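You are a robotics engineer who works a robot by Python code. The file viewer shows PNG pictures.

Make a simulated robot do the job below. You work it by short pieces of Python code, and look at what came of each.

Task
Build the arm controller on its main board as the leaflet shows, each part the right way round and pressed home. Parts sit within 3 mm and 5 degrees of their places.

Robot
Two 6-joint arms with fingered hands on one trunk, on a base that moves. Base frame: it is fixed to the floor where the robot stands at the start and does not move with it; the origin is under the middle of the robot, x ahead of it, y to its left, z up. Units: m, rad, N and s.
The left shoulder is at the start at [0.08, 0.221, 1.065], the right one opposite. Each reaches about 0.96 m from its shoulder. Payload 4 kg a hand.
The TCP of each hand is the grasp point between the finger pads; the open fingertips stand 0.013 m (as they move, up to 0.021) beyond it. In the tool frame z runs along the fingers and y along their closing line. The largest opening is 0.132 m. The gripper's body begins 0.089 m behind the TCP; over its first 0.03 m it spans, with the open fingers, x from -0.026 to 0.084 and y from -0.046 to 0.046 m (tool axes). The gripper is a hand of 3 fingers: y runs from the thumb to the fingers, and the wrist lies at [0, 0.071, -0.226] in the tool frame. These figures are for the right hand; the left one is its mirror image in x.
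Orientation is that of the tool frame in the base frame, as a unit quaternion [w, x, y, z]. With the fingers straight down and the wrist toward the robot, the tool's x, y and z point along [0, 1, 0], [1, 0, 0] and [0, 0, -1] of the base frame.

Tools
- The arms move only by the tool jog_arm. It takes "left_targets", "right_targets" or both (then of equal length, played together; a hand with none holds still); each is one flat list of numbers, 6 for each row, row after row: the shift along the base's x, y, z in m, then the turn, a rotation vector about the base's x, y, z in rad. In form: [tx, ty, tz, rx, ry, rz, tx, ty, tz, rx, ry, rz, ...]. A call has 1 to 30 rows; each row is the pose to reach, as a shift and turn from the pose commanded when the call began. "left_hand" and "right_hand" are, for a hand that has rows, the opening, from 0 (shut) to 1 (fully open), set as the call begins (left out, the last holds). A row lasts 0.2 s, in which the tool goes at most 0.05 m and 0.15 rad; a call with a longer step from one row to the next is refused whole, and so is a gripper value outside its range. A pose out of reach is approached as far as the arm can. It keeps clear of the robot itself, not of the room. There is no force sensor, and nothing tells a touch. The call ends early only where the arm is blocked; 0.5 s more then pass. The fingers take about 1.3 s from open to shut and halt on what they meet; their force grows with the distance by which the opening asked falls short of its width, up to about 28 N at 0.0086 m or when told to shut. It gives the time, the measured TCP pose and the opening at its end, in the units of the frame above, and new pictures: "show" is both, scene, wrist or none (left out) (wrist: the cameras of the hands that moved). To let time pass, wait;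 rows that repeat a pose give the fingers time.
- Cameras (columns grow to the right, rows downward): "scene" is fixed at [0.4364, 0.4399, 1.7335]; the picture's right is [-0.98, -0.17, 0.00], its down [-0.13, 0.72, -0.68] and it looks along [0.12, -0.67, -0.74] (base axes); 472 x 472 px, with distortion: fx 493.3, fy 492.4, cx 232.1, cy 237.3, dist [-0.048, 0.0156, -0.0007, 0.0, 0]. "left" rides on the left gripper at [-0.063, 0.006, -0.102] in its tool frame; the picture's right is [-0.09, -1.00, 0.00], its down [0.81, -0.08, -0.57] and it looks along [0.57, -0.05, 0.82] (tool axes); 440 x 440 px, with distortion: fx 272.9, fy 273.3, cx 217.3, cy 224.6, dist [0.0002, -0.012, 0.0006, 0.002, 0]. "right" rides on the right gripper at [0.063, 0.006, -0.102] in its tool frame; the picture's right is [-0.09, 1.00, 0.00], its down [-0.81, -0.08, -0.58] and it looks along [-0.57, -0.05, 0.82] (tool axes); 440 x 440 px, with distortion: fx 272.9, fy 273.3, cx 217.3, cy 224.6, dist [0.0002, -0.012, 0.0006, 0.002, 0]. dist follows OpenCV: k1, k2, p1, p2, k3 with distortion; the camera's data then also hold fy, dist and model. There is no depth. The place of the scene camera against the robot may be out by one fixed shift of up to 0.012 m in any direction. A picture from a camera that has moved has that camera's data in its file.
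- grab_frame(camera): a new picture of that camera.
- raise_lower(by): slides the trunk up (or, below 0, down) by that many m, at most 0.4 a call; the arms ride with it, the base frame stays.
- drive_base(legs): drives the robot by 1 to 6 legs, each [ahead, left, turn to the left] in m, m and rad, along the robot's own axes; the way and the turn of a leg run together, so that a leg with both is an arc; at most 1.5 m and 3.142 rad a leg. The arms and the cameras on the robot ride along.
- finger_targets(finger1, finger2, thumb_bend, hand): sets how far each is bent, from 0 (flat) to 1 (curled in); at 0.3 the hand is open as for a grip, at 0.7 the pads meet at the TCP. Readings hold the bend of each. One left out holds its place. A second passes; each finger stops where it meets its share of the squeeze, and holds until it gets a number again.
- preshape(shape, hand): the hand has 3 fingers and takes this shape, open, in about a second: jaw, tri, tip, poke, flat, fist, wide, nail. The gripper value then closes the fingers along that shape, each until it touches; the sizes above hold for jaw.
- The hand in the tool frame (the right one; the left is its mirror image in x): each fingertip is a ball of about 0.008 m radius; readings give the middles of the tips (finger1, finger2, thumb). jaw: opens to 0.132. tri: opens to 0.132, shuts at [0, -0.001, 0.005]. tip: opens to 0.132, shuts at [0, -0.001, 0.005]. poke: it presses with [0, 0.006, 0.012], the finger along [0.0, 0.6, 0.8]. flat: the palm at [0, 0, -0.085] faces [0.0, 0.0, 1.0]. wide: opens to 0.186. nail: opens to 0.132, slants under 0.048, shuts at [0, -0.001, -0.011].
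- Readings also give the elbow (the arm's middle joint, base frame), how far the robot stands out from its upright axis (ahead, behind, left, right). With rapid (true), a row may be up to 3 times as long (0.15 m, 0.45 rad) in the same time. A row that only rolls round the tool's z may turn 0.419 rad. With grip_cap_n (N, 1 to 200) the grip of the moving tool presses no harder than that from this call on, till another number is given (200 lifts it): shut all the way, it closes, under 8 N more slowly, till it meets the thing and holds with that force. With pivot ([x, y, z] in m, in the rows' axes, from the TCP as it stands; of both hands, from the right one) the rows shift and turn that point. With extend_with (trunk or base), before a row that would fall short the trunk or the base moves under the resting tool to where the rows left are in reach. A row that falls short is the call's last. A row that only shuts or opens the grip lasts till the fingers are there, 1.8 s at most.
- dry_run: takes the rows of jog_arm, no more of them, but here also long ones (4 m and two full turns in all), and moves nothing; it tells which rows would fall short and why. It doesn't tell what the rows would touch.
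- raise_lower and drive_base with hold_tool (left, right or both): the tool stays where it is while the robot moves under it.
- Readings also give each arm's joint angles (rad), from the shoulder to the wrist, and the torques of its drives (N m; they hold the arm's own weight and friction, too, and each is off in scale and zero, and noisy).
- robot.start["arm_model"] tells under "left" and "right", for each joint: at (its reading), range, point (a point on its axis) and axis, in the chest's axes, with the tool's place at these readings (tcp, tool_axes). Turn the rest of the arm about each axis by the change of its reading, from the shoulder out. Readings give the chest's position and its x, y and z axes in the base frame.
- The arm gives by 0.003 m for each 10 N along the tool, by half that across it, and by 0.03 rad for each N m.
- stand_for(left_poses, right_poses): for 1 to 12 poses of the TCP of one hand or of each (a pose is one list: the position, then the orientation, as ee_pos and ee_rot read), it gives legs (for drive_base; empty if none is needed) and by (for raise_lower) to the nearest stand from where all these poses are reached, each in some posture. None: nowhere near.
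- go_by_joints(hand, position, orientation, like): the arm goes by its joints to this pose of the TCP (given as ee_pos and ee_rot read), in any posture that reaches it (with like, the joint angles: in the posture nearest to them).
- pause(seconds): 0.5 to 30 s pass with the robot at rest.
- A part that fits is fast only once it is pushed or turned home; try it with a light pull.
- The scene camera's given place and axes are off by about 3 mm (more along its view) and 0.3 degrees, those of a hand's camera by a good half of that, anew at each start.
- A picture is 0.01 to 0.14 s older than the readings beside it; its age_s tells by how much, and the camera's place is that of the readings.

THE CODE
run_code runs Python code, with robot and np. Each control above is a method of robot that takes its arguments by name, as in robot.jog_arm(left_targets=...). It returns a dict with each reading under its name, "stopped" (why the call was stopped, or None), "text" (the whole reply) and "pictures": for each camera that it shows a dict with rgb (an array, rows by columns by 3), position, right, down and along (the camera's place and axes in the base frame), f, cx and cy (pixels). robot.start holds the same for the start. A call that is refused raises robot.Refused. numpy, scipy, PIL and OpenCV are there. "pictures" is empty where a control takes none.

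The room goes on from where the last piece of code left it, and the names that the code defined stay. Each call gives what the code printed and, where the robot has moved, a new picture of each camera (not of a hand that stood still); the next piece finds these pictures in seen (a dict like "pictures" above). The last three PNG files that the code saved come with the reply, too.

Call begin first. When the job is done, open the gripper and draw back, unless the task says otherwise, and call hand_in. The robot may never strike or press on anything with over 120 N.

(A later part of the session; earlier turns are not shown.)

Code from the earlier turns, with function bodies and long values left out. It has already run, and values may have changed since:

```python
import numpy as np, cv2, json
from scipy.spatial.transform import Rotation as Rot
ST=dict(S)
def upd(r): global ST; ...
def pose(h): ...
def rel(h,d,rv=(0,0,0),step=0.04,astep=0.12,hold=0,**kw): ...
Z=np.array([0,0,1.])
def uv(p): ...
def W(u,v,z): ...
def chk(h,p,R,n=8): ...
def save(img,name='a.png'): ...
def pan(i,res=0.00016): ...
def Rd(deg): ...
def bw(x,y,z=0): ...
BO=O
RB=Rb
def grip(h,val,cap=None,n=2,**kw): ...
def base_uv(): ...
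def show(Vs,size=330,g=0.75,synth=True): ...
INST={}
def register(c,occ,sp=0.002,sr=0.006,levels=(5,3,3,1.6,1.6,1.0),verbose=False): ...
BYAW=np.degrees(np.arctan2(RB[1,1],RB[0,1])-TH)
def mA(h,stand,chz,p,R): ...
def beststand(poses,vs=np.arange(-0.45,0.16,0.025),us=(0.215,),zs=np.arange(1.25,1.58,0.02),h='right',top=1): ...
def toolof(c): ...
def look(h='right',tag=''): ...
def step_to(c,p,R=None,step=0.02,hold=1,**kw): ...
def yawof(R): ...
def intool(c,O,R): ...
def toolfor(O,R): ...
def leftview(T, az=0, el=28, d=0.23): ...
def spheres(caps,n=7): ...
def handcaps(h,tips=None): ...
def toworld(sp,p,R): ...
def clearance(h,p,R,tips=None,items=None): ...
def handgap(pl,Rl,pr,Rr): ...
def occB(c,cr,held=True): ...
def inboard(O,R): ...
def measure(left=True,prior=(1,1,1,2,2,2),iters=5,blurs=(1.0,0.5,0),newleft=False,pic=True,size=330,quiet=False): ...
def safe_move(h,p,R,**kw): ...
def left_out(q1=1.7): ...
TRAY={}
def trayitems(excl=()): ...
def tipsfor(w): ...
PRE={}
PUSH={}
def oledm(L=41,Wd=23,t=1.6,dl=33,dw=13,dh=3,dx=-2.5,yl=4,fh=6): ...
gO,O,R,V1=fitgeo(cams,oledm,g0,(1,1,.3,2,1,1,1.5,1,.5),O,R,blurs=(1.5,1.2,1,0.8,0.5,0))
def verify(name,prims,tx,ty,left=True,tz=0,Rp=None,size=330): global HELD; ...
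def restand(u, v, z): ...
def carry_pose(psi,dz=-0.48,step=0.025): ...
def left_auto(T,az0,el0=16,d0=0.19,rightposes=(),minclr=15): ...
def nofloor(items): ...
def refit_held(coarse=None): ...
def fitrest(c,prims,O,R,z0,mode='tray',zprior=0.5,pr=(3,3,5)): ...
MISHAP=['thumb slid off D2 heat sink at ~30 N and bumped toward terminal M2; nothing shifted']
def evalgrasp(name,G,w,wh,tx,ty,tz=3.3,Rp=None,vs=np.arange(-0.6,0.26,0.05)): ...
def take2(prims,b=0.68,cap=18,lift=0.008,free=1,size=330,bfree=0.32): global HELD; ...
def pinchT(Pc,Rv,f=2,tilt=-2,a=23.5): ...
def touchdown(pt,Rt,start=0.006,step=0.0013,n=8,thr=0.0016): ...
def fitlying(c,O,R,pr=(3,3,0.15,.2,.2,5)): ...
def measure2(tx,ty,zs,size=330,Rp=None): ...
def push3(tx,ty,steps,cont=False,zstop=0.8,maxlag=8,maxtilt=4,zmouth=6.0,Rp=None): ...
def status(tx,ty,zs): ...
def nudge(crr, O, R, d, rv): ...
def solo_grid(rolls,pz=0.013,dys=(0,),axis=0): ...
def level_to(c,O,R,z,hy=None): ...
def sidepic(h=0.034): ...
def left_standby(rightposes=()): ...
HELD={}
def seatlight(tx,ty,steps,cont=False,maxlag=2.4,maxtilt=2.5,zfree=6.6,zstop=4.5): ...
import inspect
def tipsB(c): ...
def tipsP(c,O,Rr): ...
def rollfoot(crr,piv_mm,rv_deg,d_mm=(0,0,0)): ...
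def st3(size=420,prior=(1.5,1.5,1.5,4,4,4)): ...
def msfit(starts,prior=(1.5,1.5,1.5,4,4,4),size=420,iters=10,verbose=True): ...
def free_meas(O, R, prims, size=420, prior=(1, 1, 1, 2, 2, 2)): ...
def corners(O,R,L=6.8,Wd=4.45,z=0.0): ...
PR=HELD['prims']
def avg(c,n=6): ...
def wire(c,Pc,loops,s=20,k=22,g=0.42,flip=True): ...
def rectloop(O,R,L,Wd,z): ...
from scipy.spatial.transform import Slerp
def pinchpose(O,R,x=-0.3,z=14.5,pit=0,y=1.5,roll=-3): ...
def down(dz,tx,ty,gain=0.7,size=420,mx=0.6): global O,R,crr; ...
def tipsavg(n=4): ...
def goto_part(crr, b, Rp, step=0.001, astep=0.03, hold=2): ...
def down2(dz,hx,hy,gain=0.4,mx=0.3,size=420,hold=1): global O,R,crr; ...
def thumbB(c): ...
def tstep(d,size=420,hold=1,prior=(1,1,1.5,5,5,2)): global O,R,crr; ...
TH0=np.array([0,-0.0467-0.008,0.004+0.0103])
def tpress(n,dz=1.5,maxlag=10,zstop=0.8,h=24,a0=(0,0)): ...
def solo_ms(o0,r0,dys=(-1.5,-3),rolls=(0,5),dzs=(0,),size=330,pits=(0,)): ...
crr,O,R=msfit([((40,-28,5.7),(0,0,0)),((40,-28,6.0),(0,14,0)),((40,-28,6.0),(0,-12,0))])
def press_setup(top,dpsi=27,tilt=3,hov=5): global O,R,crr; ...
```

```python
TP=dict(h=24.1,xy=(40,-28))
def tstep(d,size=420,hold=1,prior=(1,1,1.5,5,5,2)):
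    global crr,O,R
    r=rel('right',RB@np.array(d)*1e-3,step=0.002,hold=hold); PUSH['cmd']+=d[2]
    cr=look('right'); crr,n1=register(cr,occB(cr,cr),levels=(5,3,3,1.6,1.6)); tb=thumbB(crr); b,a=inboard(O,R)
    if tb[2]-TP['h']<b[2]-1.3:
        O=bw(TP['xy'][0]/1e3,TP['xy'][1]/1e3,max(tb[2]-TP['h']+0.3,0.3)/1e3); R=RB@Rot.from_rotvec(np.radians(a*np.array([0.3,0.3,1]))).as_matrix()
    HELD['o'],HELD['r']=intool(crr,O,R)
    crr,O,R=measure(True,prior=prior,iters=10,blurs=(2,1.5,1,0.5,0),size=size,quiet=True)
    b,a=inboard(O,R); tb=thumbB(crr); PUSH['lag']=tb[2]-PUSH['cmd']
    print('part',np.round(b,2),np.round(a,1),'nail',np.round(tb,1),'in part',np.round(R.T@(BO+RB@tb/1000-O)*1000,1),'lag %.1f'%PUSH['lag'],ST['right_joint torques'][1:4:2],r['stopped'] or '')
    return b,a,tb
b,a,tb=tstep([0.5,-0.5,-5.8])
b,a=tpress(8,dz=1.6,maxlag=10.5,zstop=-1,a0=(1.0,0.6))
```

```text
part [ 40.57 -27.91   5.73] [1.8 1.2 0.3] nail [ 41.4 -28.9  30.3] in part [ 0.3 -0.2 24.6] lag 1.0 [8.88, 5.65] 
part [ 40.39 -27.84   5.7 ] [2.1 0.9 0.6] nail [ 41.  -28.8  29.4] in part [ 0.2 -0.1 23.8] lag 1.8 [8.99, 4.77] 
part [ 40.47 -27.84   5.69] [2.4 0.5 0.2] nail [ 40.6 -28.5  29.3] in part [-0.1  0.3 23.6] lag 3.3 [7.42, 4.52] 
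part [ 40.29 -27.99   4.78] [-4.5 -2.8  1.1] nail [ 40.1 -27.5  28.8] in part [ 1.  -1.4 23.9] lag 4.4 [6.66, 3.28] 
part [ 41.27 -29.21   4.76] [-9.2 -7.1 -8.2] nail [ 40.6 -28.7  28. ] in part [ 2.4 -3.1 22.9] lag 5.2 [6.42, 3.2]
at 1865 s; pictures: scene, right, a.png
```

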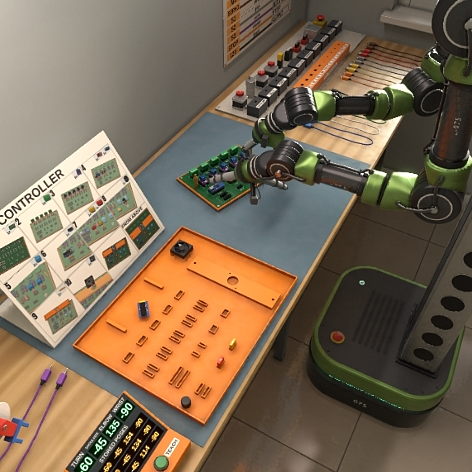

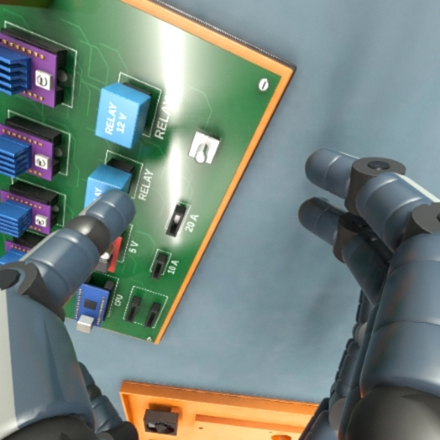

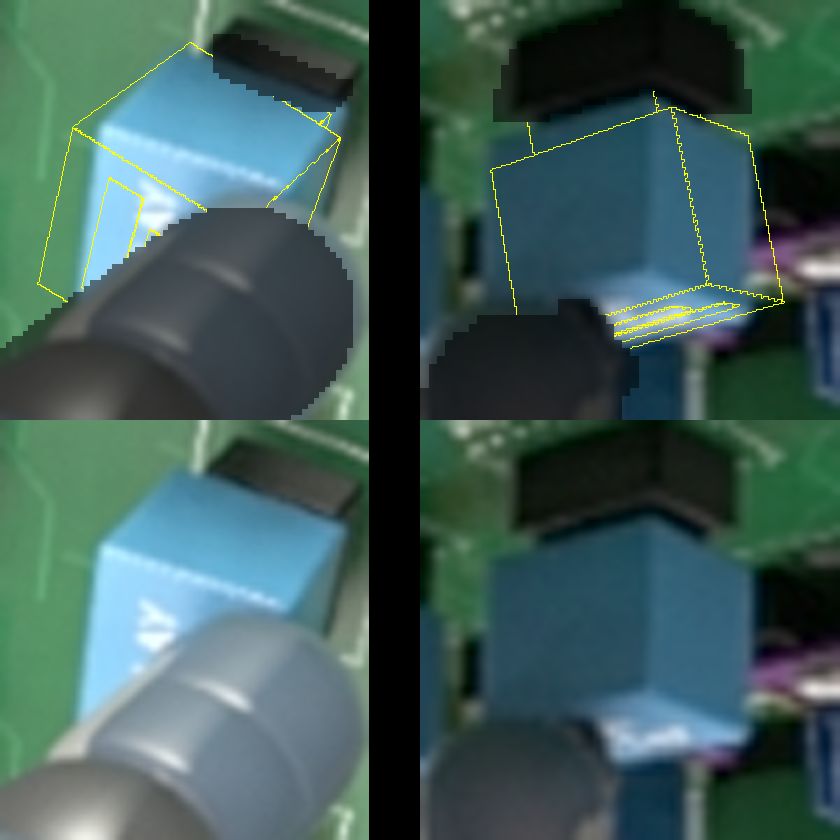

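```python
def tstep(d,size=420,hold=1):
    global crr,O,R
    r=rel('right',RB@np.array(d)*1e-3,step=0.002,hold=hold); PUSH['cmd']+=d[2]
    cr=look('right'); crr,n1=register(cr,occB(cr,cr),levels=(5,3,3,1.6,1.6)); tb=thumbB(crr); b,a=inboard(O,R)
    HELD['o'],HELD['r']=intool(crr,O,R); measure(True,iters=1,blurs=(0.7,),quiet=True,pic=False)
    z=min(max(tb[2]-TP['h']+0.2,0.3),b[2]); x,y=TP['xy']
    crr,O,R=msfit([(b,a),((x,y,z),(0,0,0)),((x,y,z),(3,2,0)),((x,y,z),(-3,-2,0))],verbose=False,size=size,iters=8)
    b,a=inboard(O,R); tb=thumbB(crr); PUSH['lag']=tb[2]-PUSH['cmd']
    print('part',np.round(b,2),np.round(a,1),'nail',np.round(tb,1),'in part',np.round(R.T@(BO+RB@tb/1000-O)*1000,1),'lag %.1f'%PUSH['lag'],ST['right_joint torques'][1:4:2],r['stopped'] or '')
    return b,a,tb
def tpress(n,dz=1.5,maxlag=10,zstop=0.8,h=24,a0=(0,0),gain=0.35):
    b,a=inboard(O,R)
    for k in range(n):
        dx=np.clip(-np.radians(a[1]-a0[1])*h*gain,-1.2,1.2); dy=np.clip(np.radians(a[0]-a0[0])*h*gain,-0.8,0.8)
        b,a,tb=tstep([dx,dy,-dz])
        if b[2]<zstop or PUSH['lag']>maxlag or np.abs(a[:2]).max()>8: break
    return b,a
crr,O,R=msfit([((40,-28,4),(0,0,0)),((40,-28,4),(3,2,0))])
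b,a=tpress(6,dz=1.6,maxlag=10.5,zstop=-1,a0=(1.0,0.6))
```

```text
[7.75 4.13] [ 40.08 -27.94   4.07] [2.09 1.09 0.04]
[7.73 4.14] [ 40.15 -27.95   4.06] [ 2.04  0.93 -0.02]
part [ 39.94 -27.71   3.72] [ 5.9  3.1 -0.2] nail [ 40.7 -29.   27.3] in part [-0.6  1.1 23.6] lag 6.1 [6.27, 2.83] 
part [ 39.51 -27.8    1.57] [1.3 1.6 0.3] nail [ 40.6 -28.9  25.6] in part [ 0.4 -0.5 24.1] lag 6.0 [5.95, 2.75] 
part [ 39.53 -27.93   0.81] [-0.6  0.5  0.9] nail [ 40.2 -28.4  25.1] in part [ 0.4 -0.7 24.3] lag 7.1 [5.55, 2.44] 
part [ 39.52 -27.54   0.62] [1.2 1.3 0.3] nail [ 40.2 -28.5  24.7] in part [ 0.2 -0.4 24.1] lag 8.3 [4.64, 2.11] 
part [ 39.28 -27.67   0.56] [0.9 1.6 0.4] nail [ 40.2 -28.5  24.6] in part [ 0.2 -0.4 24. ] lag 9.7 [4.23, 1.57] 
part [ 39.28 -27.77   0.49] [0.6 1.7 0.5] nail [ 40.  -28.3  24.1] in part [ 0.1 -0.3 23.7] lag 10.9 [4.58, 0.66]
at 1868 s; pictures: scene, right, a.png
```

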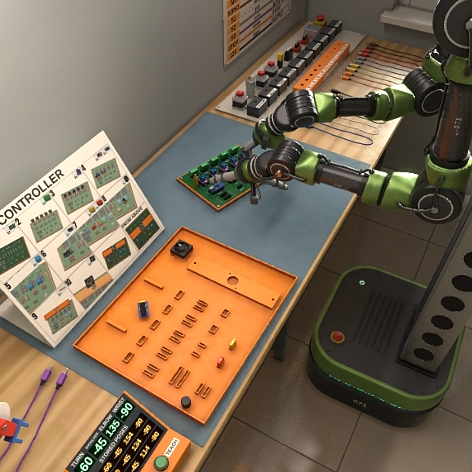

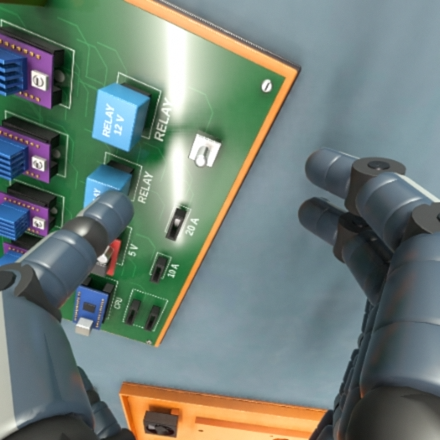

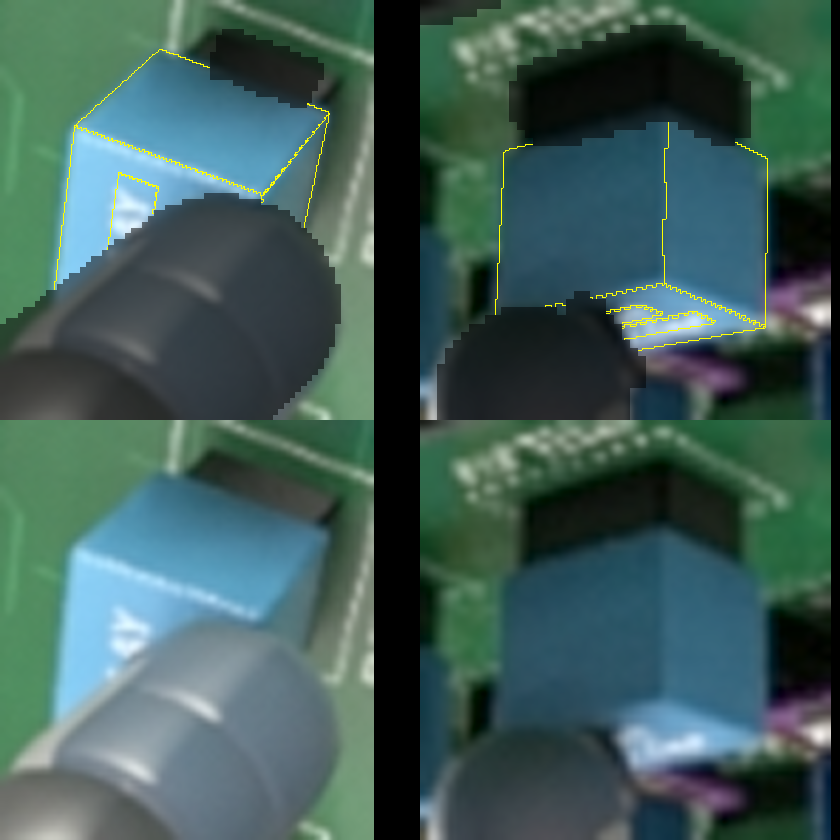

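```python
b,a,tb=tstep([0,0,-2.0])
rel('right',[0,0,(PUSH['lag']+16)*1e-3],step=0.004,hold=2)
b,a=verify('R1',PR,40,-28,tz=0.4,size=420)
MISHAP.append('first relay tipped in its socket mouth several more times between the open fingers before it was pressed home')
save(np.hstack([cv2.resize(pan(6),None,fx=1.3,fy=1.3,interpolation=cv2.INTER_CUBIC),cv2.resize(pan(7),None,fx=1.3,fy=1.3,interpolation=cv2.INTER_CUBIC)]),'b.png')
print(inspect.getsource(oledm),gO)
```

```text
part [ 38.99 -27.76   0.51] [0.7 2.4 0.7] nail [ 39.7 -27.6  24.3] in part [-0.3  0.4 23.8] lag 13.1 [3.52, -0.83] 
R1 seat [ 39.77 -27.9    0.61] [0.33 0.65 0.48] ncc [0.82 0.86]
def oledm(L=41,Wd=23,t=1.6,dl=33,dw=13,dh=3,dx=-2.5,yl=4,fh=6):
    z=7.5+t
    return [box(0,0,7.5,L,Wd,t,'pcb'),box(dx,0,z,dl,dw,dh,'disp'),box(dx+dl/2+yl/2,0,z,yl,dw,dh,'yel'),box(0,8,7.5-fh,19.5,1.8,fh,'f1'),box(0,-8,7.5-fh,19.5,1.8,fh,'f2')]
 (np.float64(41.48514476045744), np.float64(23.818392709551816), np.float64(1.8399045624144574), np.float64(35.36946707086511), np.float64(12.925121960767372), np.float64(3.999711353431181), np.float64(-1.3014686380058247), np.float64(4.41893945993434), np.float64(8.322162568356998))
at 1871 s; pictures: scene, right, a.png, b.png
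```

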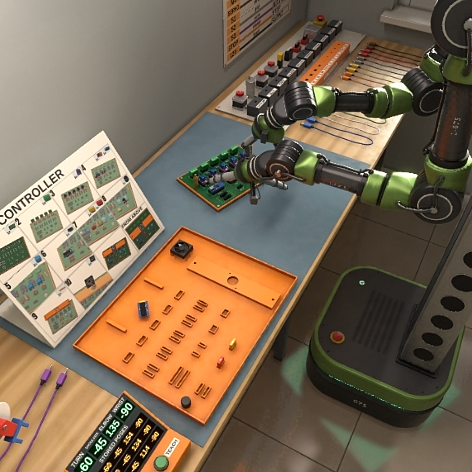

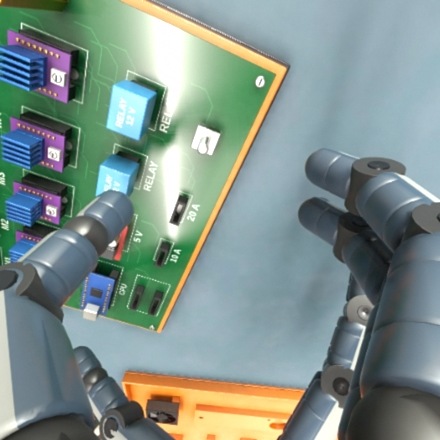

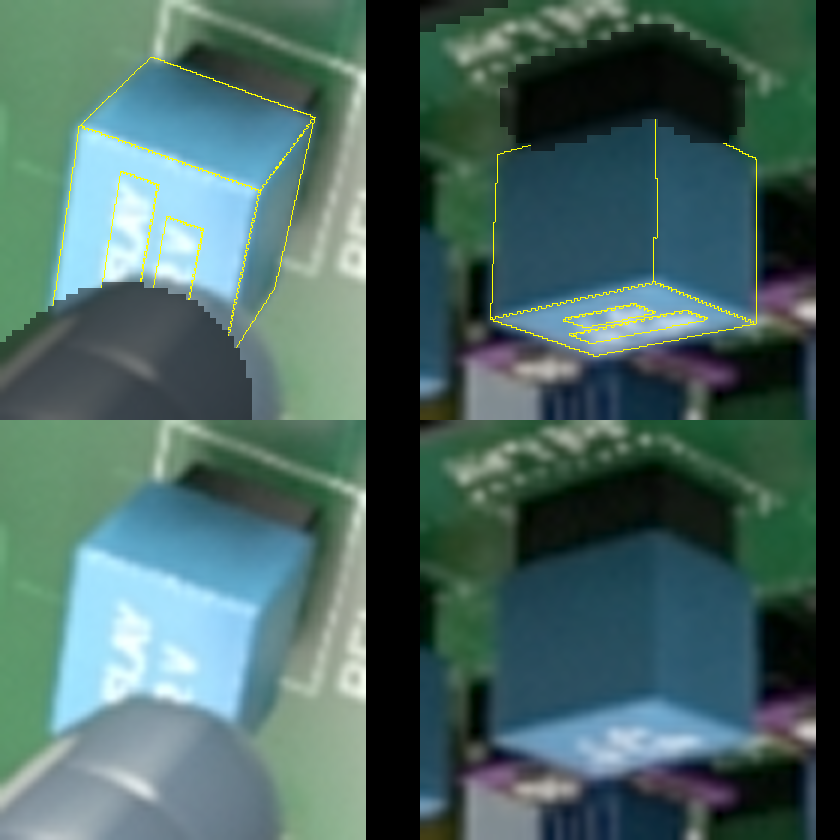

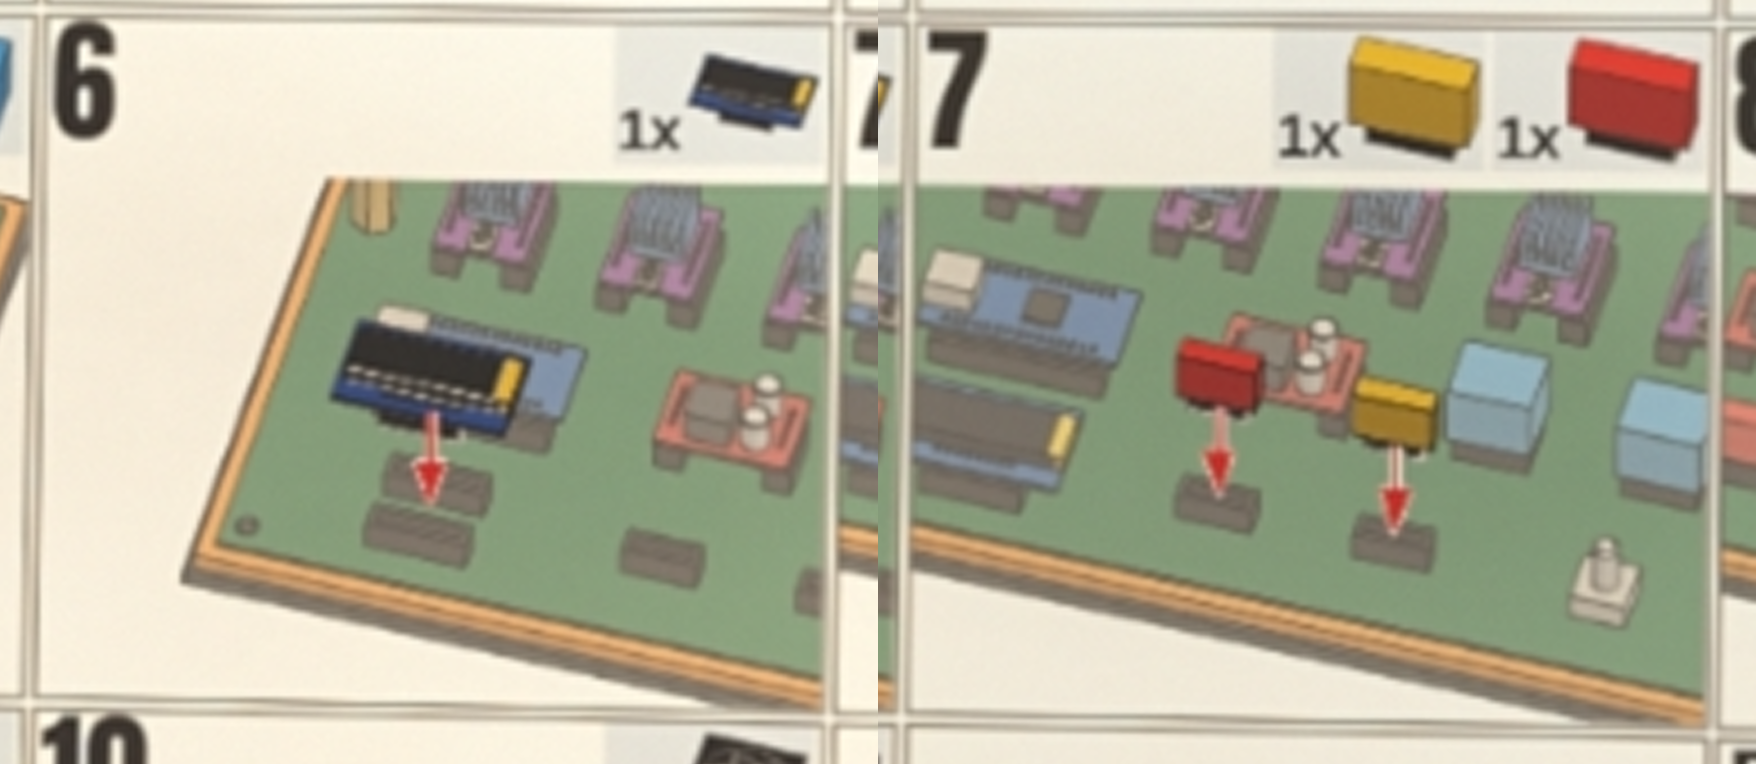

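```python
OLED=oledm(*gO)
print(INST['nano'][1],[ (p['name'],np.round(p['poly'].min(0)*1000,1),np.round(p['poly'].max(0)*1000,1),round(p['z1']*1000,1)) for p in INST['nano'][0]][:3])
for G in (((0,0,9.6),-90,0),((0,0,9.6),-90,6),((0,0,9.6),-90,-6),((0,0,9.6),90,0)):
    print(G); evalgrasp('oled',G,0.034,0.024,-72,-67,tz=3.5)
```

```text
[-0.072  -0.028   0.0037] [('pcb', array([-24.1, -11. ]), array([24.1, 11. ]), np.float64(8.8)), ('usb', array([-23.9,  -5.2]), array([-12.6,   5.2]), np.float64(16.1)), ('chip', array([-0.3, -4.4]), array([8.4, 4.4]), np.float64(10.4))]
((0, 0, 9.6), -90, 0)
((0, 0, 9.6), -90, 0) tray psi 221 (4.7, 'tray:hT', 5) [array([0.436, 0.215, 0.15 , 1.5  ])]
    board psi 161 (-2.1, 'nano:pcb', 10) (-6.5, 'nano:pcb', 10) [array([ 0.788,  0.215, -0.3  ,  1.5  ])]
((0, 0, 9.6), -90, 6)
((0, 0, 9.6), -90, 6) tray psi 221 (1.2, 'tray:hT', 5) [array([0.526, 0.215, 0.15 , 1.5  ])]
    board psi 161 (-1.6, 'nano:pcb', 13) (-4.1, 'nano:pcb', 10) [array([ 0.819,  0.215, -0.3  ,  1.5  ])]
((0, 0, 9.6), -90, -6)
((0, 0, 9.6), -90, -6) tray psi 221 (7.3, 'tray:hT', 5) [array([0.369, 0.215, 0.15 , 1.5  ])]
    board psi 161 (-3.4, 'nano:pcb', 10) (-6.8, 'nano:pcb', 10) [array([ 0.719,  0.215, -0.3  ,  1.5  ])]
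((0, 0, 9.6), 90, 0)
((0, 0, 9.6), 90, 0) tray psi 41 (10.2, 'tray:hT', 14) [array([-0.028,  0.215,  0.15 ,  1.5  ])]
    board psi 341 (-4.8, 'nano:usb', 0) (-7.4, 'nano:usb', 0) [array([-0.001,  0.215, -0.25 ,  1.5  ])]
at 1871 s; pictures: none, as the robot has not moved
```

```python
def pinchgen(O,R,P,dirv,f,sep,pit=0,roll=0,bias=1.5):
    s=12 if f==1 else -12
    d=np.array([-s,-sep,0.]); d/=np.linalg.norm(d); z=np.array([0,0,1.]); A=np.c_[d,np.cross(z,d),z]
    dv=np.array(dirv,float); dv/=np.linalg.norm(dv); Bm=np.c_[dv,np.cross(-z,dv),-z]
    Rr=Rot.from_rotvec(dv*np.radians(pit)).as_matrix()@Rot.from_rotvec(np.cross(z,dv)*np.radians(roll)).as_matrix()@Bm@A.T
    mid=np.array([s/2,-0.7,4.6])*1e-3; Rg=R@Rr
    return O+R@(np.array(P)+dv*bias)*1e-3-Rg@mid,Rg
def ptips(f,sep,park=(0.092,-0.004)):
    t=np.array([[0.012,park[0],park[1]],[-0.012,park[0],park[1]],[0,-(sep/2+0.7)*1e-3,0.004]]); t[f-1,1:]=[(sep/2-0.7)*1e-3,0.005]; return t
pr_,O_,R_=TRAY['oled']; it=nofloor(trayitems(['oled'])); vs=np.arange(-0.6,0.16,0.05)
for dirv in ((1,0,0),(-1,0,0)):
  for f in (1,2):
    pg,Rg=pinchgen(O_,R_,(0,0,9.3),dirv,f,56.8); pb,Rb=pinchgen(bw(-0.072,-0.067,0.0035),RB,(0,0,9.3),dirv,f,56.8)
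    print(dirv,f,'tray psi %.0f'%(yawof(Rg)%360),clearance('right',pg,Rg,tips=ptips(f,68),items=it),clearance('right',pg,Rg,tips=tipsfor(0.052),items=it),beststand([(pg,Rg),(pg+Z*0.06,Rg)],vs,zs=[1.42,1.5]))
    print('    board psi %.0f'%(yawof(Rb)%360),clearance('right',pb,Rb,tips=ptips(f,56.8)),clearance('right',pb,Rb,tips=ptips(f,66)),beststand([(pb,Rb),(pb+Z*0.06,Rb)],vs[vs<-0.24],zs=[1.42,1.5]))
    for az in (35,45,55,62):
        pl,Rl=leftview(bw(-0.072,-0.067,0.01),az,20,0.21)
        a_=toworld(spheres(handcaps('left')),pl,Rl); b_=toworld(spheres(handcaps('right',ptips(f,56.8))),pb,Rb)
        print('       az',az,round(1000*(np.linalg.norm(a_[:,None,:3]-b_[None,:,:3],axis=2)-a_[:,None,3]-b_[None,:,3]).min(),1),end='')
    print()
```

```text
(1, 0, 0) 1 tray psi 119 (7.9, 'tray:hT', 0) (7.7, 'tray:hT', 0) [array([0.514, 0.215, 0.15 , 1.5  ])]
    board psi 59 (2.6, 'fix:pcb', 3) (2.5, 'fix:sF1', 13) [array([ 0.054,  0.215, -0.25 ,  1.5  ])]
       az 35 19.9       az 45 31.8       az 55 41.8       az 62 38.0
(1, 0, 0) 2 tray psi 143 (4.8, 'tray:hT', 5) (-4.7, 'tray:hT', 0) [array([0.762, 0.215, 0.15 , 1.5  ])]
    board psi 83 (2.6, 'fix:pcb', 8) (2.5, 'fix:sF1', 14) [array([ 0.185,  0.215, -0.25 ,  1.5  ])]
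       az 35 41.0       az 45 42.0       az 55 29.8       az 62 21.3
(-1, 0, 0) 1 tray psi 299 (6.8, 'tray:hT', 10) (6.6, 'tray:hT', 10) [array([ 0.434,  0.215, -0.05 ,  1.42 ])]
    board psi 239 (2.6, 'fix:pcb', 4) (2.6, 'fix:pcb', 3) [array([ 0.854,  0.215, -0.25 ,  1.5  ])]
       az 35 56.9       az 45 55.8       az 55 57.7       az 62 60.8
(-1, 0, 0) 2 tray psi 323 (3.4, 'tray:hT', 13) (3.0, 'tray:hT', 13) [array([0.159, 0.215, 0.   , 1.42 ])]
    board psi 263 (2.6, 'fix:pcb', 8) (2.6, 'fix:pcb', 9) [array([ 0.712,  0.215, -0.45 ,  1.42 ])]
       az 35 61.4       az 45 57.2       az 55 55.8       az 62 56.6
at 1871 s; pictures: none, as the robot has not moved
```

```python
pg,Rg=pinchgen(O_,R_,(0,0,9.3),(1,0,0),2,56.8)
print([(v,round(mA('right',(0.213,v),1.48,pg,Rg),2)) for v in (-0.1,-0.05,0,0.05,0.1)])
p,R=pose('right'); safe_move('right',np.r_[p[:2],0.90],R)
left_out()
carry_pose(143,dz=-0.50)
restand(0.21,0.03,1.48)
for bb in (0.55,0.58,0.56,0.585,0.555,0.59,0.575):
    r=upd(robot.finger_targets(hand='right',finger1=0.12,finger2=bb,thumb_bend=bb)); t=np.array(r['right_fingertips'])*1000
    print(bb,np.round(t[1:],1).tolist(),'sep %.1f'%(t[1,1]-t[2,1]))
```

```text
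[(-0.1, -9), (-0.05, np.float64(0.1)), (0, np.float64(0.45)), (0.05, np.float64(0.64)), (0.1, np.float64(0.78))]
Traceback (most recent call last):
  File "code349", line 5, in <module>
    left_out()
    ~~~~~~~~^^
  File "code63", line 12, in left_out
    q=qP2.copy(); q[0]=0.0; safe_move('left',*fkw('left',q))
                            ~~~~~~~~~^^^^^^^^^^^^^^^^^^^^^^^
  File "code63", line 6, in safe_move
    if r['stopped'] or np.linalg.norm(pose(h)[0]-p)>0.006: raise RuntimeError('fell short '+str(r['stopped'])+str(pose(h)[0]-p))
                                                           ^^^^^^^^^^^^^^^^^^^^^^^^^^^^^^^^^^^^^^^^^^^^^^^^^^^^^^^^^^^^^^^^^^^^^
RuntimeError: fell short None[-0.0142  0.0039 -0.0552]
at 1874 s; pictures: scene, right, left
```

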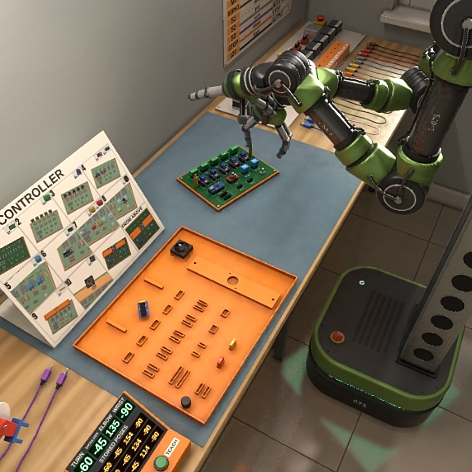

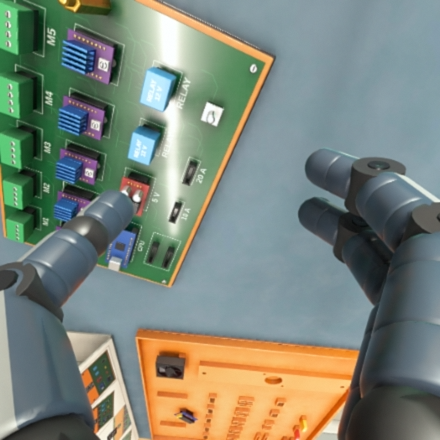

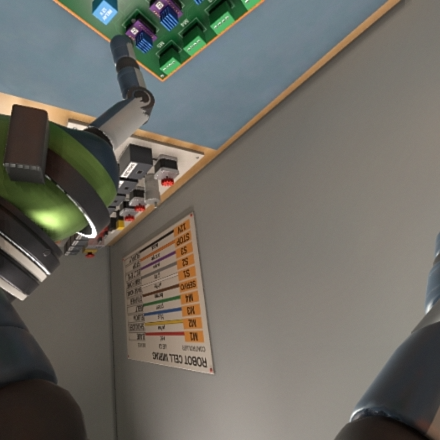

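```python
print(handgap(*pose('left'),*pose('right')))
carry_pose(165,dz=-0.50)
left_out()
carry_pose(143,dz=-0.50)
restand(0.21,0.05,1.48)
for bb in (0.55,0.58,0.56,0.585,0.555,0.59,0.575):
    r=upd(robot.finger_targets(hand='right',finger1=0.12,finger2=bb,thumb_bend=bb)); t=np.array(r['right_fingertips'])*1000
    print(bb,np.round(t[1:],1).tolist(),'sep %.1f'%(t[1,1]-t[2,1]))
```

```text
-19.2
base (array([0.212 , 0.0487]), -0.33)
0.55 [[-12.2, 32.5, 4.9], [-0.4, -34.0, 3.8]] sep 66.5
0.58 [[-11.8, 30.4, 4.6], [0.2, -31.2, 4.0]] sep 61.6
0.56 [[-12.1, 31.0, 5.1], [0.2, -32.5, 2.8]] sep 63.5
0.585 [[-11.9, 27.6, 5.2], [-0.1, -29.2, 4.3]] sep 56.8
0.555 [[-11.9, 33.7, 4.9], [0.6, -33.2, 3.7]] sep 66.9
0.59 [[-12.0, 26.6, 5.5], [-0.4, -26.9, 4.6]] sep 53.5
0.575 [[-12.8, 29.0, 5.0], [0.1, -29.3, 4.3]] sep 58.3
at 1896 s; pictures: scene, right, left
```

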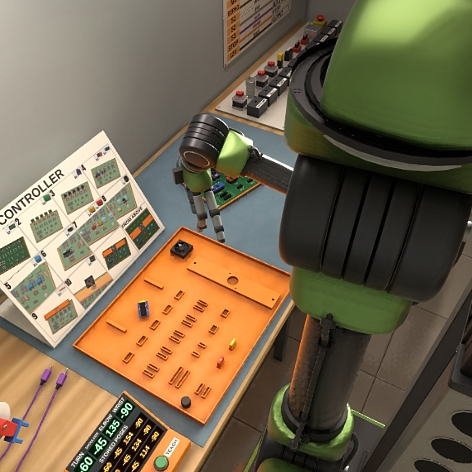

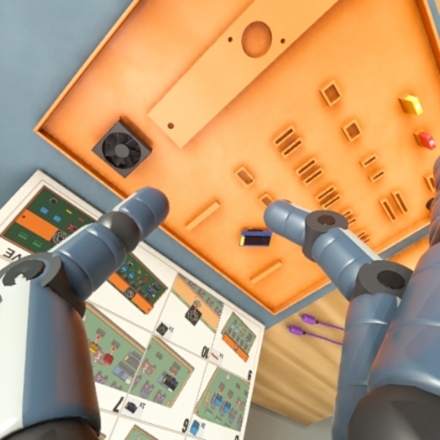

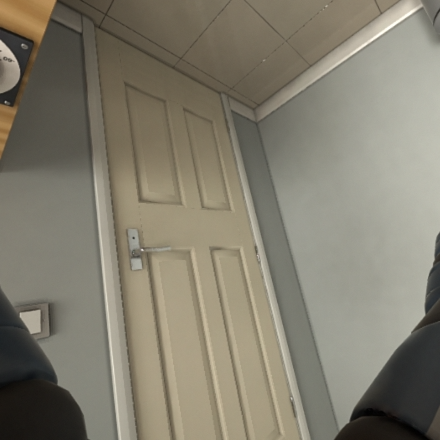

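```python
r=upd(robot.finger_targets(hand='right',finger1=0.12,finger2=0.55,thumb_bend=0.55))
def hover2(name,prims,O,R,posef,z0,mode='tray',hov=0.028,size=330,items=None,pr=(4,4,8)):
    O=np.r_[O[:2],z0]; pg,Rg=posef(O,R)
    safe_move('right',np.r_[pg[:2],max(pg[2]+0.06,min(pose('right')[0][2],0.9))],Rg); safe_move('right',pg+Z*hov,Rg,hold=1)
    c=look(); O_,R_=O,R; O,R,x,Vs=fitrest(c,prims,O,R,z0,mode,pr=pr); print('hover shift',np.round(uv(O-O_)*1000,1),round(yawof(R)-yawof(R_),1),'fine',np.round(x,1))
    pg,Rg=posef(O,R); print('clr',clearance('right',pg,Rg,items=items or trayitems([name])),clearance('right',pg,Rg,items=nofloor(items or trayitems([name]))))
    save(show(Vs,size)); TRAY[name]=(prims,O,R); PRE.update(name=name,c=c,Vs=Vs); return c,O,R
def descend2(name,prims,posef,z0,mode='tray',size=330,mid=0.011):
    _,O,R=TRAY[name]; c=PRE['c']; pg,Rg=posef(O,R); step_to(c,pg+Z*mid,Rg)
    c=look(); O,R,x,Vs1=fitrest(c,prims,O,R,z0,mode); pg,Rg=posef(O,R); step_to(c,pg+Z*0.003,Rg,step=0.005)
    for k in range(3):
        c=look(); O,R,x,Vs2=fitrest(c,prims,O,R,z0,mode,pr=(2,2,3))
        pg,Rg=posef(O,R); pt,Rt=toolof(c); e=Rt.T@(pg-pt)*1000; print('grasp err (tool)',np.round(e,2),'at',uv(O),round(yawof(R),1),'fine',np.round(x,1),ST['right_joint torques'][1:4:2])
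        if k==2 or (np.abs(e[:2]).max()<0.9 and -0.9<e[2]<0.9): break
        rel('right',(pg-pt)*(1 if k==0 else 0.8),hold=1,step=0.004)
    TRAY[name]=(prims,O,R); PRE.update(name=name,c=c,Vs=PRE['Vs']+Vs1+Vs2); PRE['o'],PRE['r']=intool(c,O,R); save(show(PRE['Vs'],size)); return e
pfO=lambda O,R: pinchgen(O,R,(0,0,9.5),(1,0,0),2,56.8)
c,O,R=hover2('oled',OLED,O_,R_,pfO,0.7859,size=500)
```

```text
hover shift [-0.4 -1.   0.4] 0.2 fine [-0.1 -0.4  0.4  0.   0.   0.1]
clr (1.4, 'tray:floor', 8) (5.8, 'tray:hT', 5)
at 1899 s; pictures: scene, right, a.png
```

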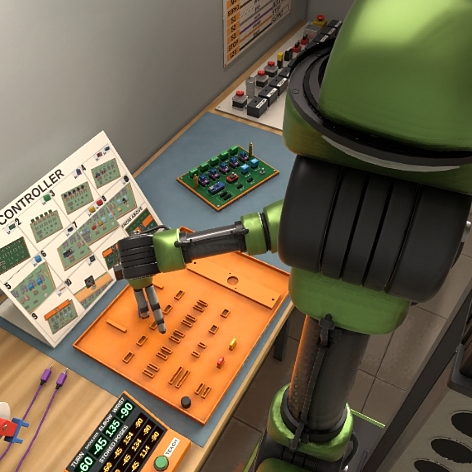

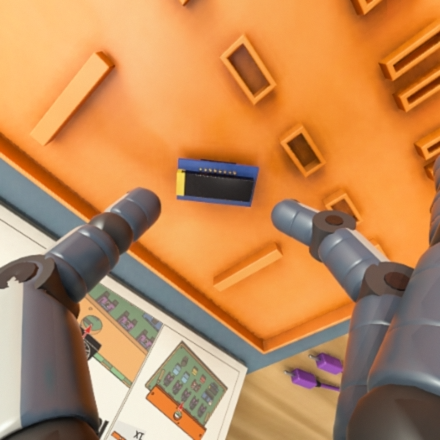

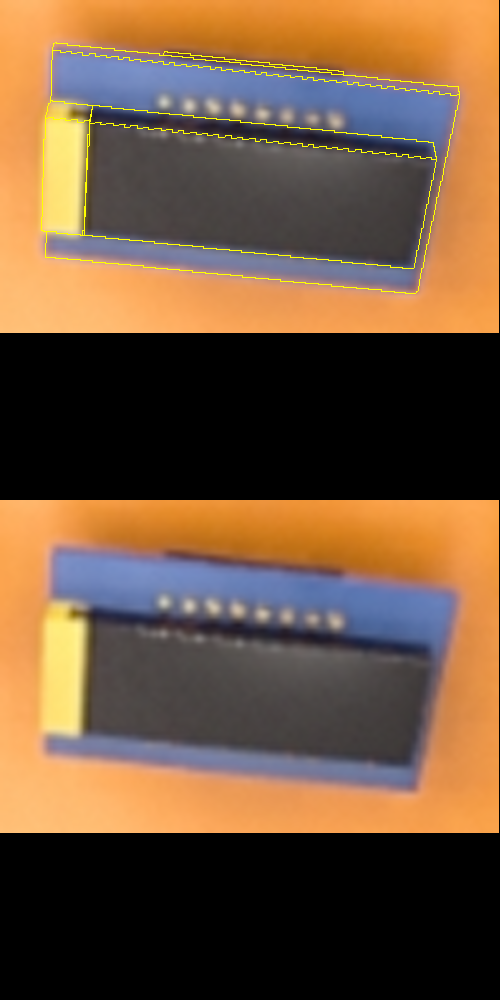

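```python
e=descend2('oled',OLED,pfO,0.7859,size=400)
c=PRE['c']; print(tipsP(c,*TRAY['oled'][1:]).tolist())
```

```text
grasp err (tool) [-0.22  0.    3.17] at [0.7447 0.0834 0.7861] 41.5 fine [-0.1 -0.5  0.2  0.   0.  -0.1] [12.11, 5.62]
grasp err (tool) [-0.14 -0.29  0.37] at [0.745  0.0843 0.7859] 41.4 fine [ 0.1 -0.4 -0.   0.   0.  -0.1] [12.07, 5.49]
[[-86.78, -37.58, 18.86], [-32.06, -0.96, 9.79], [34.57, 0.75, 10.34]]
at 1902 s; pictures: scene, right, a.png
```

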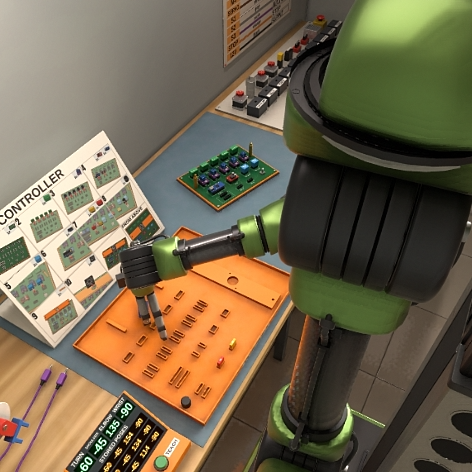

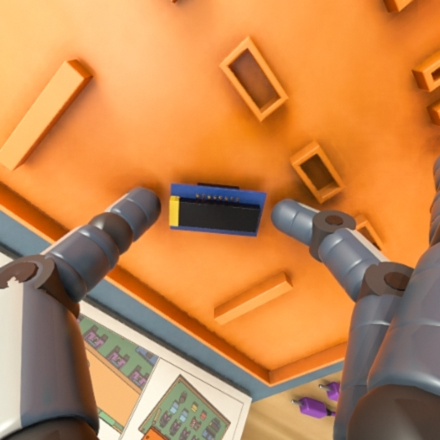

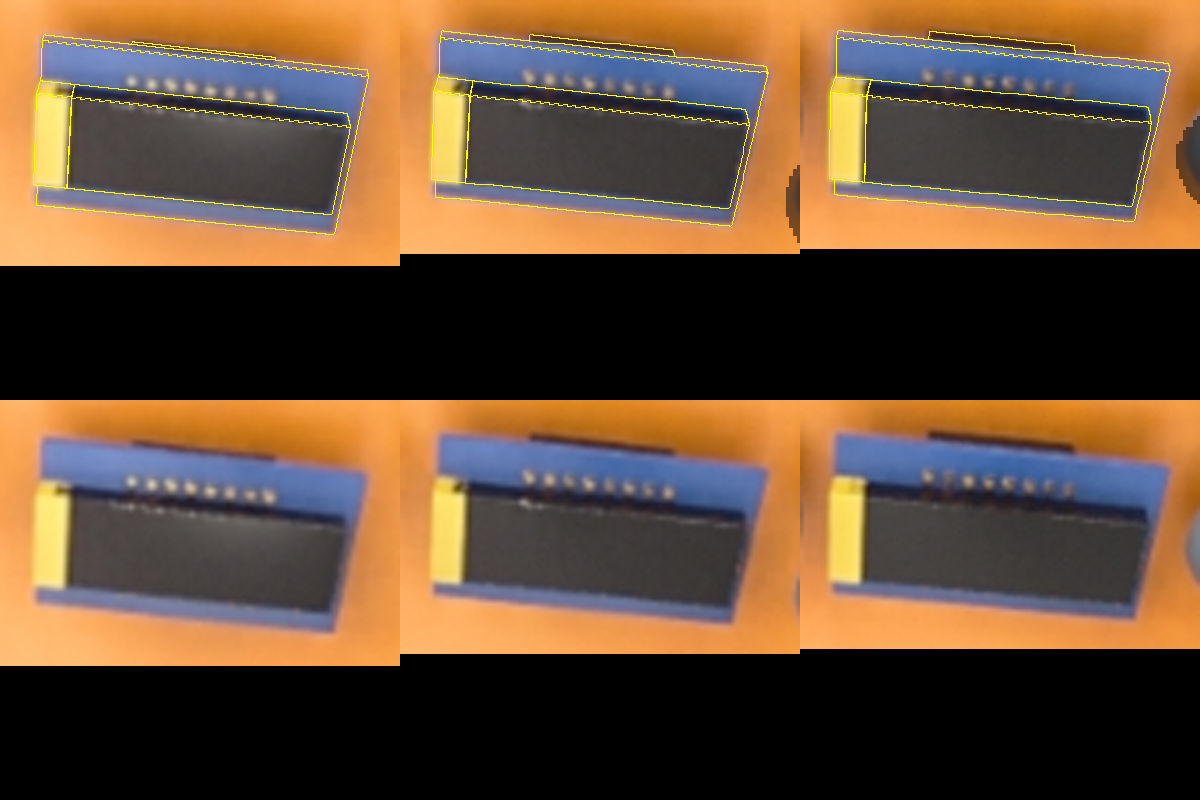

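```python
rel('right',[0,0,-0.0008],hold=2)
c=look(); O,R,x,Vs=fitrest(c,OLED,*TRAY['oled'][1:],0.7859,'tray',pr=(2,2,3)); PRE['o'],PRE['r']=intool(c,O,R); PRE['Vs']=Vs; print(tipsP(c,O,R).tolist())
take2(OLED,b=0.595,cap=14,lift=0.008,bfree=0.12,size=400)
print(np.round([HELD['r'].T@(np.array(t)-HELD['o'])*1000 for t in ST['right_fingertips']],1).tolist())
```

```text
[[-86.26, -37.6, 18.09], [-32.76, -0.82, 9.01], [35.0, 0.95, 9.35]]
[[0.0128, 0.0931, -0.0043], [-0.0109, 0.0285, 0.0057], [0.0003, -0.0262, 0.0031]] [0.12, 0.58, 0.59]
[[0.0128, 0.0931, -0.0043], [-0.0124, 0.0292, 0.0059], [0.0003, -0.0262, 0.0031]] before o [-6.42  0.94 13.53] after o [-6.04  2.51 13.19] rot [1.28 1.8  0.07]
after wait [-0.   0.   0.  -0.1 -0.1 -0.1] [[0.0128, 0.0931, -0.0043], [-0.0124, 0.0292, 0.0059], [0.0003, -0.0262, 0.0031]]
[[-84.1, -37.6, 19.3], [-27.2, 0.5, 8.2], [29.7, -0.5, 9.1]]
at 1909 s; pictures: scene, right, a.png
```

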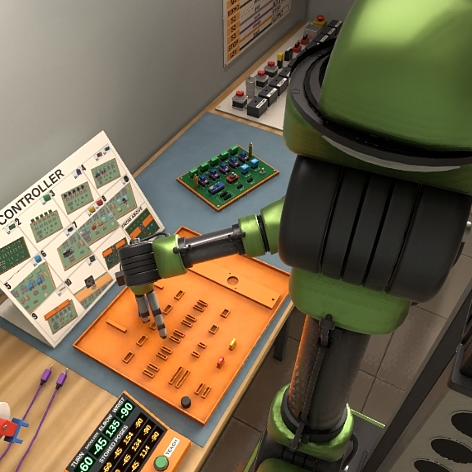

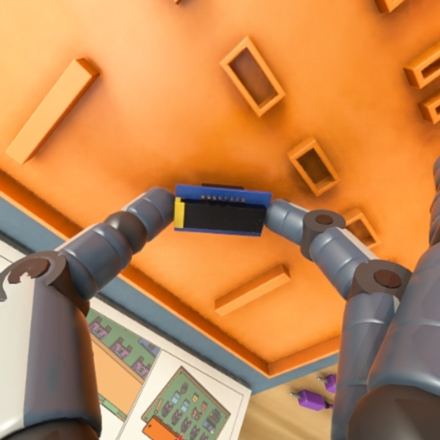

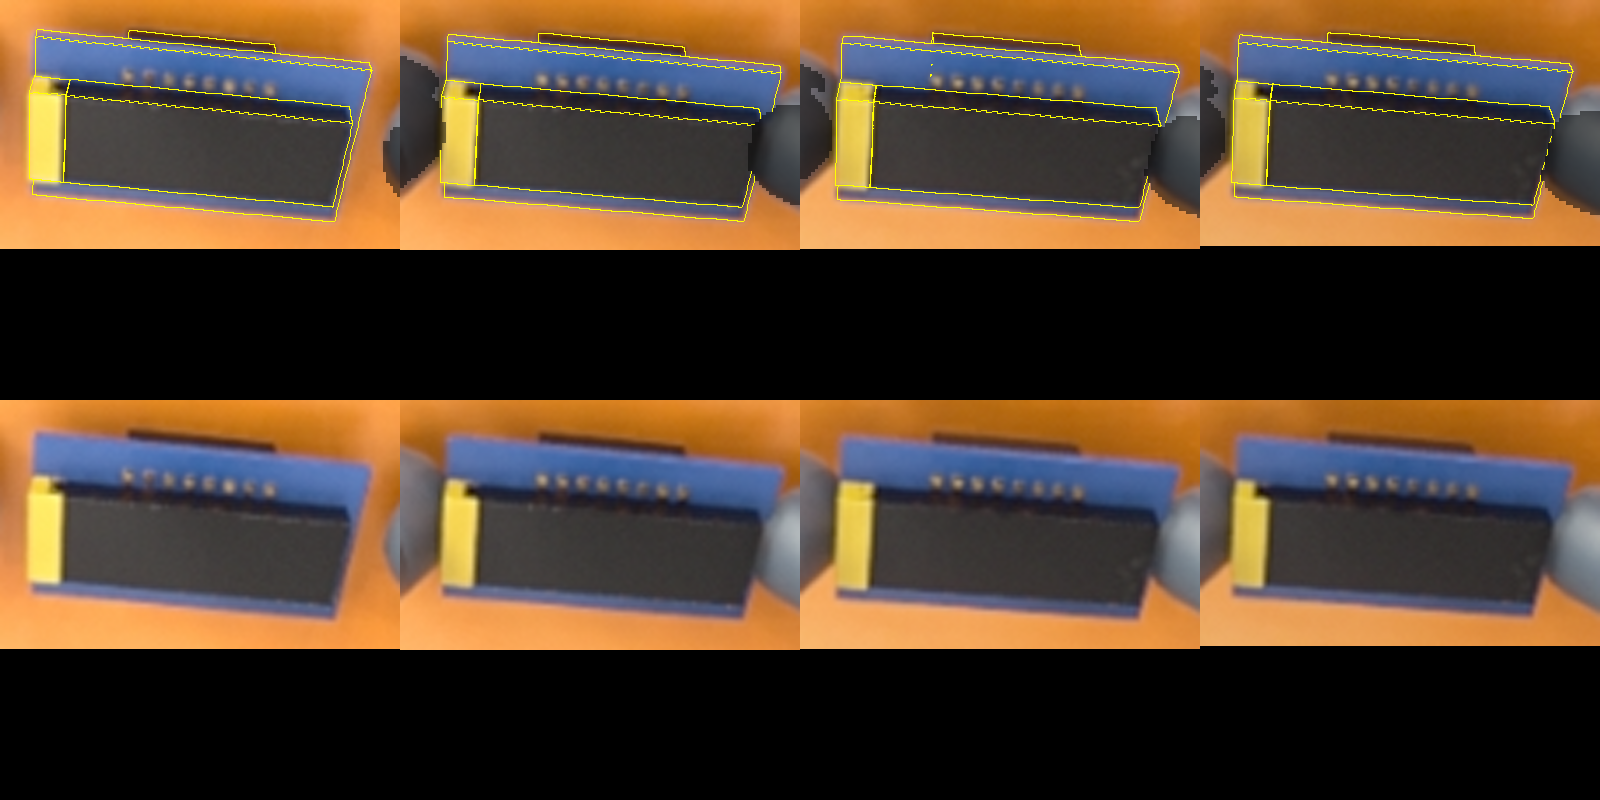

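```python
p,R=pose('right'); safe_move('right',np.r_[p[:2],0.88],R,step=0.015)
pb,Rb=toolfor(bw(-0.072,-0.067,0.0035),RB); T=bw(-0.072,-0.067,0.01)
for v in (-0.35,-0.3,-0.26):
    for z in (1.3,1.36,1.42,1.48,1.54):
        ms=[]
        for az in (45,55,62,70):
            pl,Rl=leftview(T,az,20,0.21); ms.append(round(min(mA('left',(0.213,v),z,pl,Rl),mA('left',(0.213,v),z,pl+Z*0.08,Rl)),2))
        print(v,z,round(min(mA('right',(0.213,v),z,pb,Rb),mA('right',(0.213,v),z,pb+Z*0.08,Rb)),2),ms)
```

```text
-0.35 1.3 -0.32 [-0.24, -0.08, 0.1, 0.23]
-0.35 1.36 -0.2 [-0.23, -0.06, 0.12, 0.31]
-0.35 1.42 -0.07 [-0.23, -0.03, 0.17, 0.35]
-0.35 1.48 0.08 [-0.22, 0.01, 0.23, 0.42]
-0.35 1.54 -9 [-0.2, 0.08, 0.33, 0.51]
-0.3 1.3 -0.3 [-0.19, 0.05, 0.21, 0.3]
-0.3 1.36 -0.19 [-0.18, 0.07, 0.24, 0.4]
-0.3 1.42 -0.06 [-0.17, 0.11, 0.28, 0.43]
-0.3 1.48 0.08 [-0.15, 0.17, 0.35, 0.49]
-0.3 1.54 -9 [-0.12, 0.27, 0.45, 0.57]
-0.26 1.3 -0.27 [-0.1, 0.14, 0.29, 0.37]
-0.26 1.36 -0.16 [-0.08, 0.16, 0.31, 0.45]
-0.26 1.42 -0.04 [-0.06, 0.2, 0.35, 0.48]
-0.26 1.48 0.1 [-0.02, 0.27, 0.42, 0.53]
-0.26 1.54 0.15 [0.05, 0.37, 0.51, 0.6]
at 1911 s; pictures: scene, right
```

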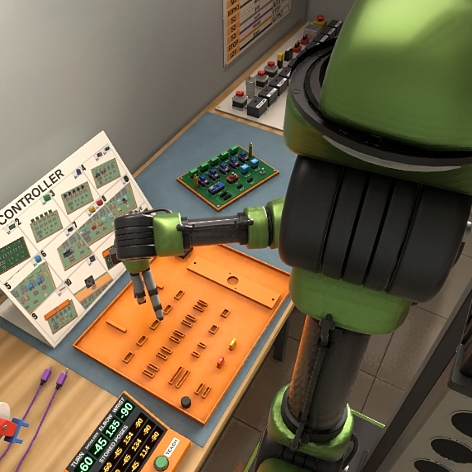

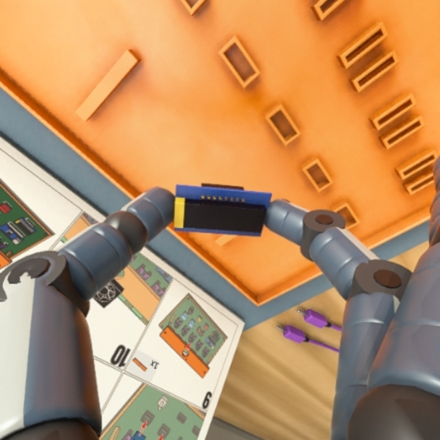

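```python
res=[]
for u in (0.1,0.13,0.16,0.19,0.213):
  for v in (-0.4,-0.35,-0.3,-0.26):
    for z in (1.36,1.42,1.46,1.5,1.54):
        mr=min(mA('right',(u,v),z,pb,Rb),mA('right',(u,v),z,pb+Z*0.06,Rb))
        pl,Rl=leftview(T,58,20,0.21); ml=min(mA('left',(u,v),z,pl,Rl),mA('left',(u,v),z,pl+Z*0.08,Rl))
        res.append((round(min(mr,ml),2),u,v,z,round(mr,2),round(ml,2)))
res.sort(reverse=True); print(res[:6])
for az in (50,55,58,62,66):
    pl,Rl=leftview(T,az,20,0.21); print(az,handgap(pl,Rl,pb,Rb),handgap(pl,Rl,pb+Z*0.06,Rb),handgap(pl+Z*0.08,Rl,pb+Z*0.06,Rb),clearance('left',pl,Rl))
```

```text
[(0.25, 0.19, -0.26, 1.5, 0.25, 0.34), (0.2, 0.213, -0.26, 1.5, 0.2, 0.37), (0.2, 0.16, -0.26, 1.46, 0.2, 0.26), (0.19, 0.213, -0.3, 1.5, 0.19, 0.28), (0.17, 0.16, -0.3, 1.46, 0.19, 0.17), (0.16, 0.13, -0.26, 1.42, 0.16, 0.19)]
50 38.6 19.6 38.1 (33.7, 'fix:mat', 3)
55 32.1 21.0 38.2 (33.7, 'fix:mat', 3)
58 28.2 21.7 34.6 (33.7, 'fix:mat', 3)
62 23.5 23.9 30.5 (33.7, 'fix:mat', 3)
66 19.9 26.4 27.5 (33.7, 'fix:mat', 3)
at 1911 s; pictures: none, as the robot has not moved
```

```python
HELD['name']='oled'
p,R=pose('right'); safe_move('right',np.r_[p[:2],0.93],R,step=0.02)
b0=base_uv()[0]; safe_move('right',W(b0[0]+0.50,b0[1]-0.2,0.95),Rd(130),step=0.02,astep=0.06)
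restand(0.195,-0.265,1.50)
print(pose('right')[0],np.round(refit_held()[0],1))
ph,Rh=toolfor(bw(-0.072,-0.067,0.018),RB)
left_auto(T,58,20,0.215,rightposes=[(pb,Rb),(ph,Rh),(ph+Z*0.03,Rh)])
p,R=pose('right'); sl=Slerp([0,1],Rot.from_matrix([R,Rh])); p1=ph+Z*0.04
print([handgap(*pose('left'),p+(p1-p)*s,sl(s).as_matrix()) for s in np.linspace(0,1,6)],[clearance('right',p+(p1-p)*s,sl(s).as_matrix())[0] for s in np.linspace(0,1,6)],chk('right',p1,Rh))
```

```text
base (array([ 0.1912, -0.2618]), -0.323)
[ 0.5167 -0.6523  0.971 ] [ 0.1  0.   0.1  0.3 -0.5  0.1]
left view 58 20 0.215
left clr (35.4, 'fix:mat', 3) [np.float64(29.2), np.float64(27.6), np.float64(24.9), np.float64(112.9)]
[np.float64(117.4), np.float64(81.9), np.float64(55.3), np.float64(37.0), np.float64(35.9), np.float64(24.6)] [142.6, 121.4, 100.4, 82.7, 63.3, 47.2] (0.25, array([-0.4 ,  0.44,  0.  ,  1.  , -0.59, -1.76, -1.06]))
at 1927 s; pictures: scene, right, left
```

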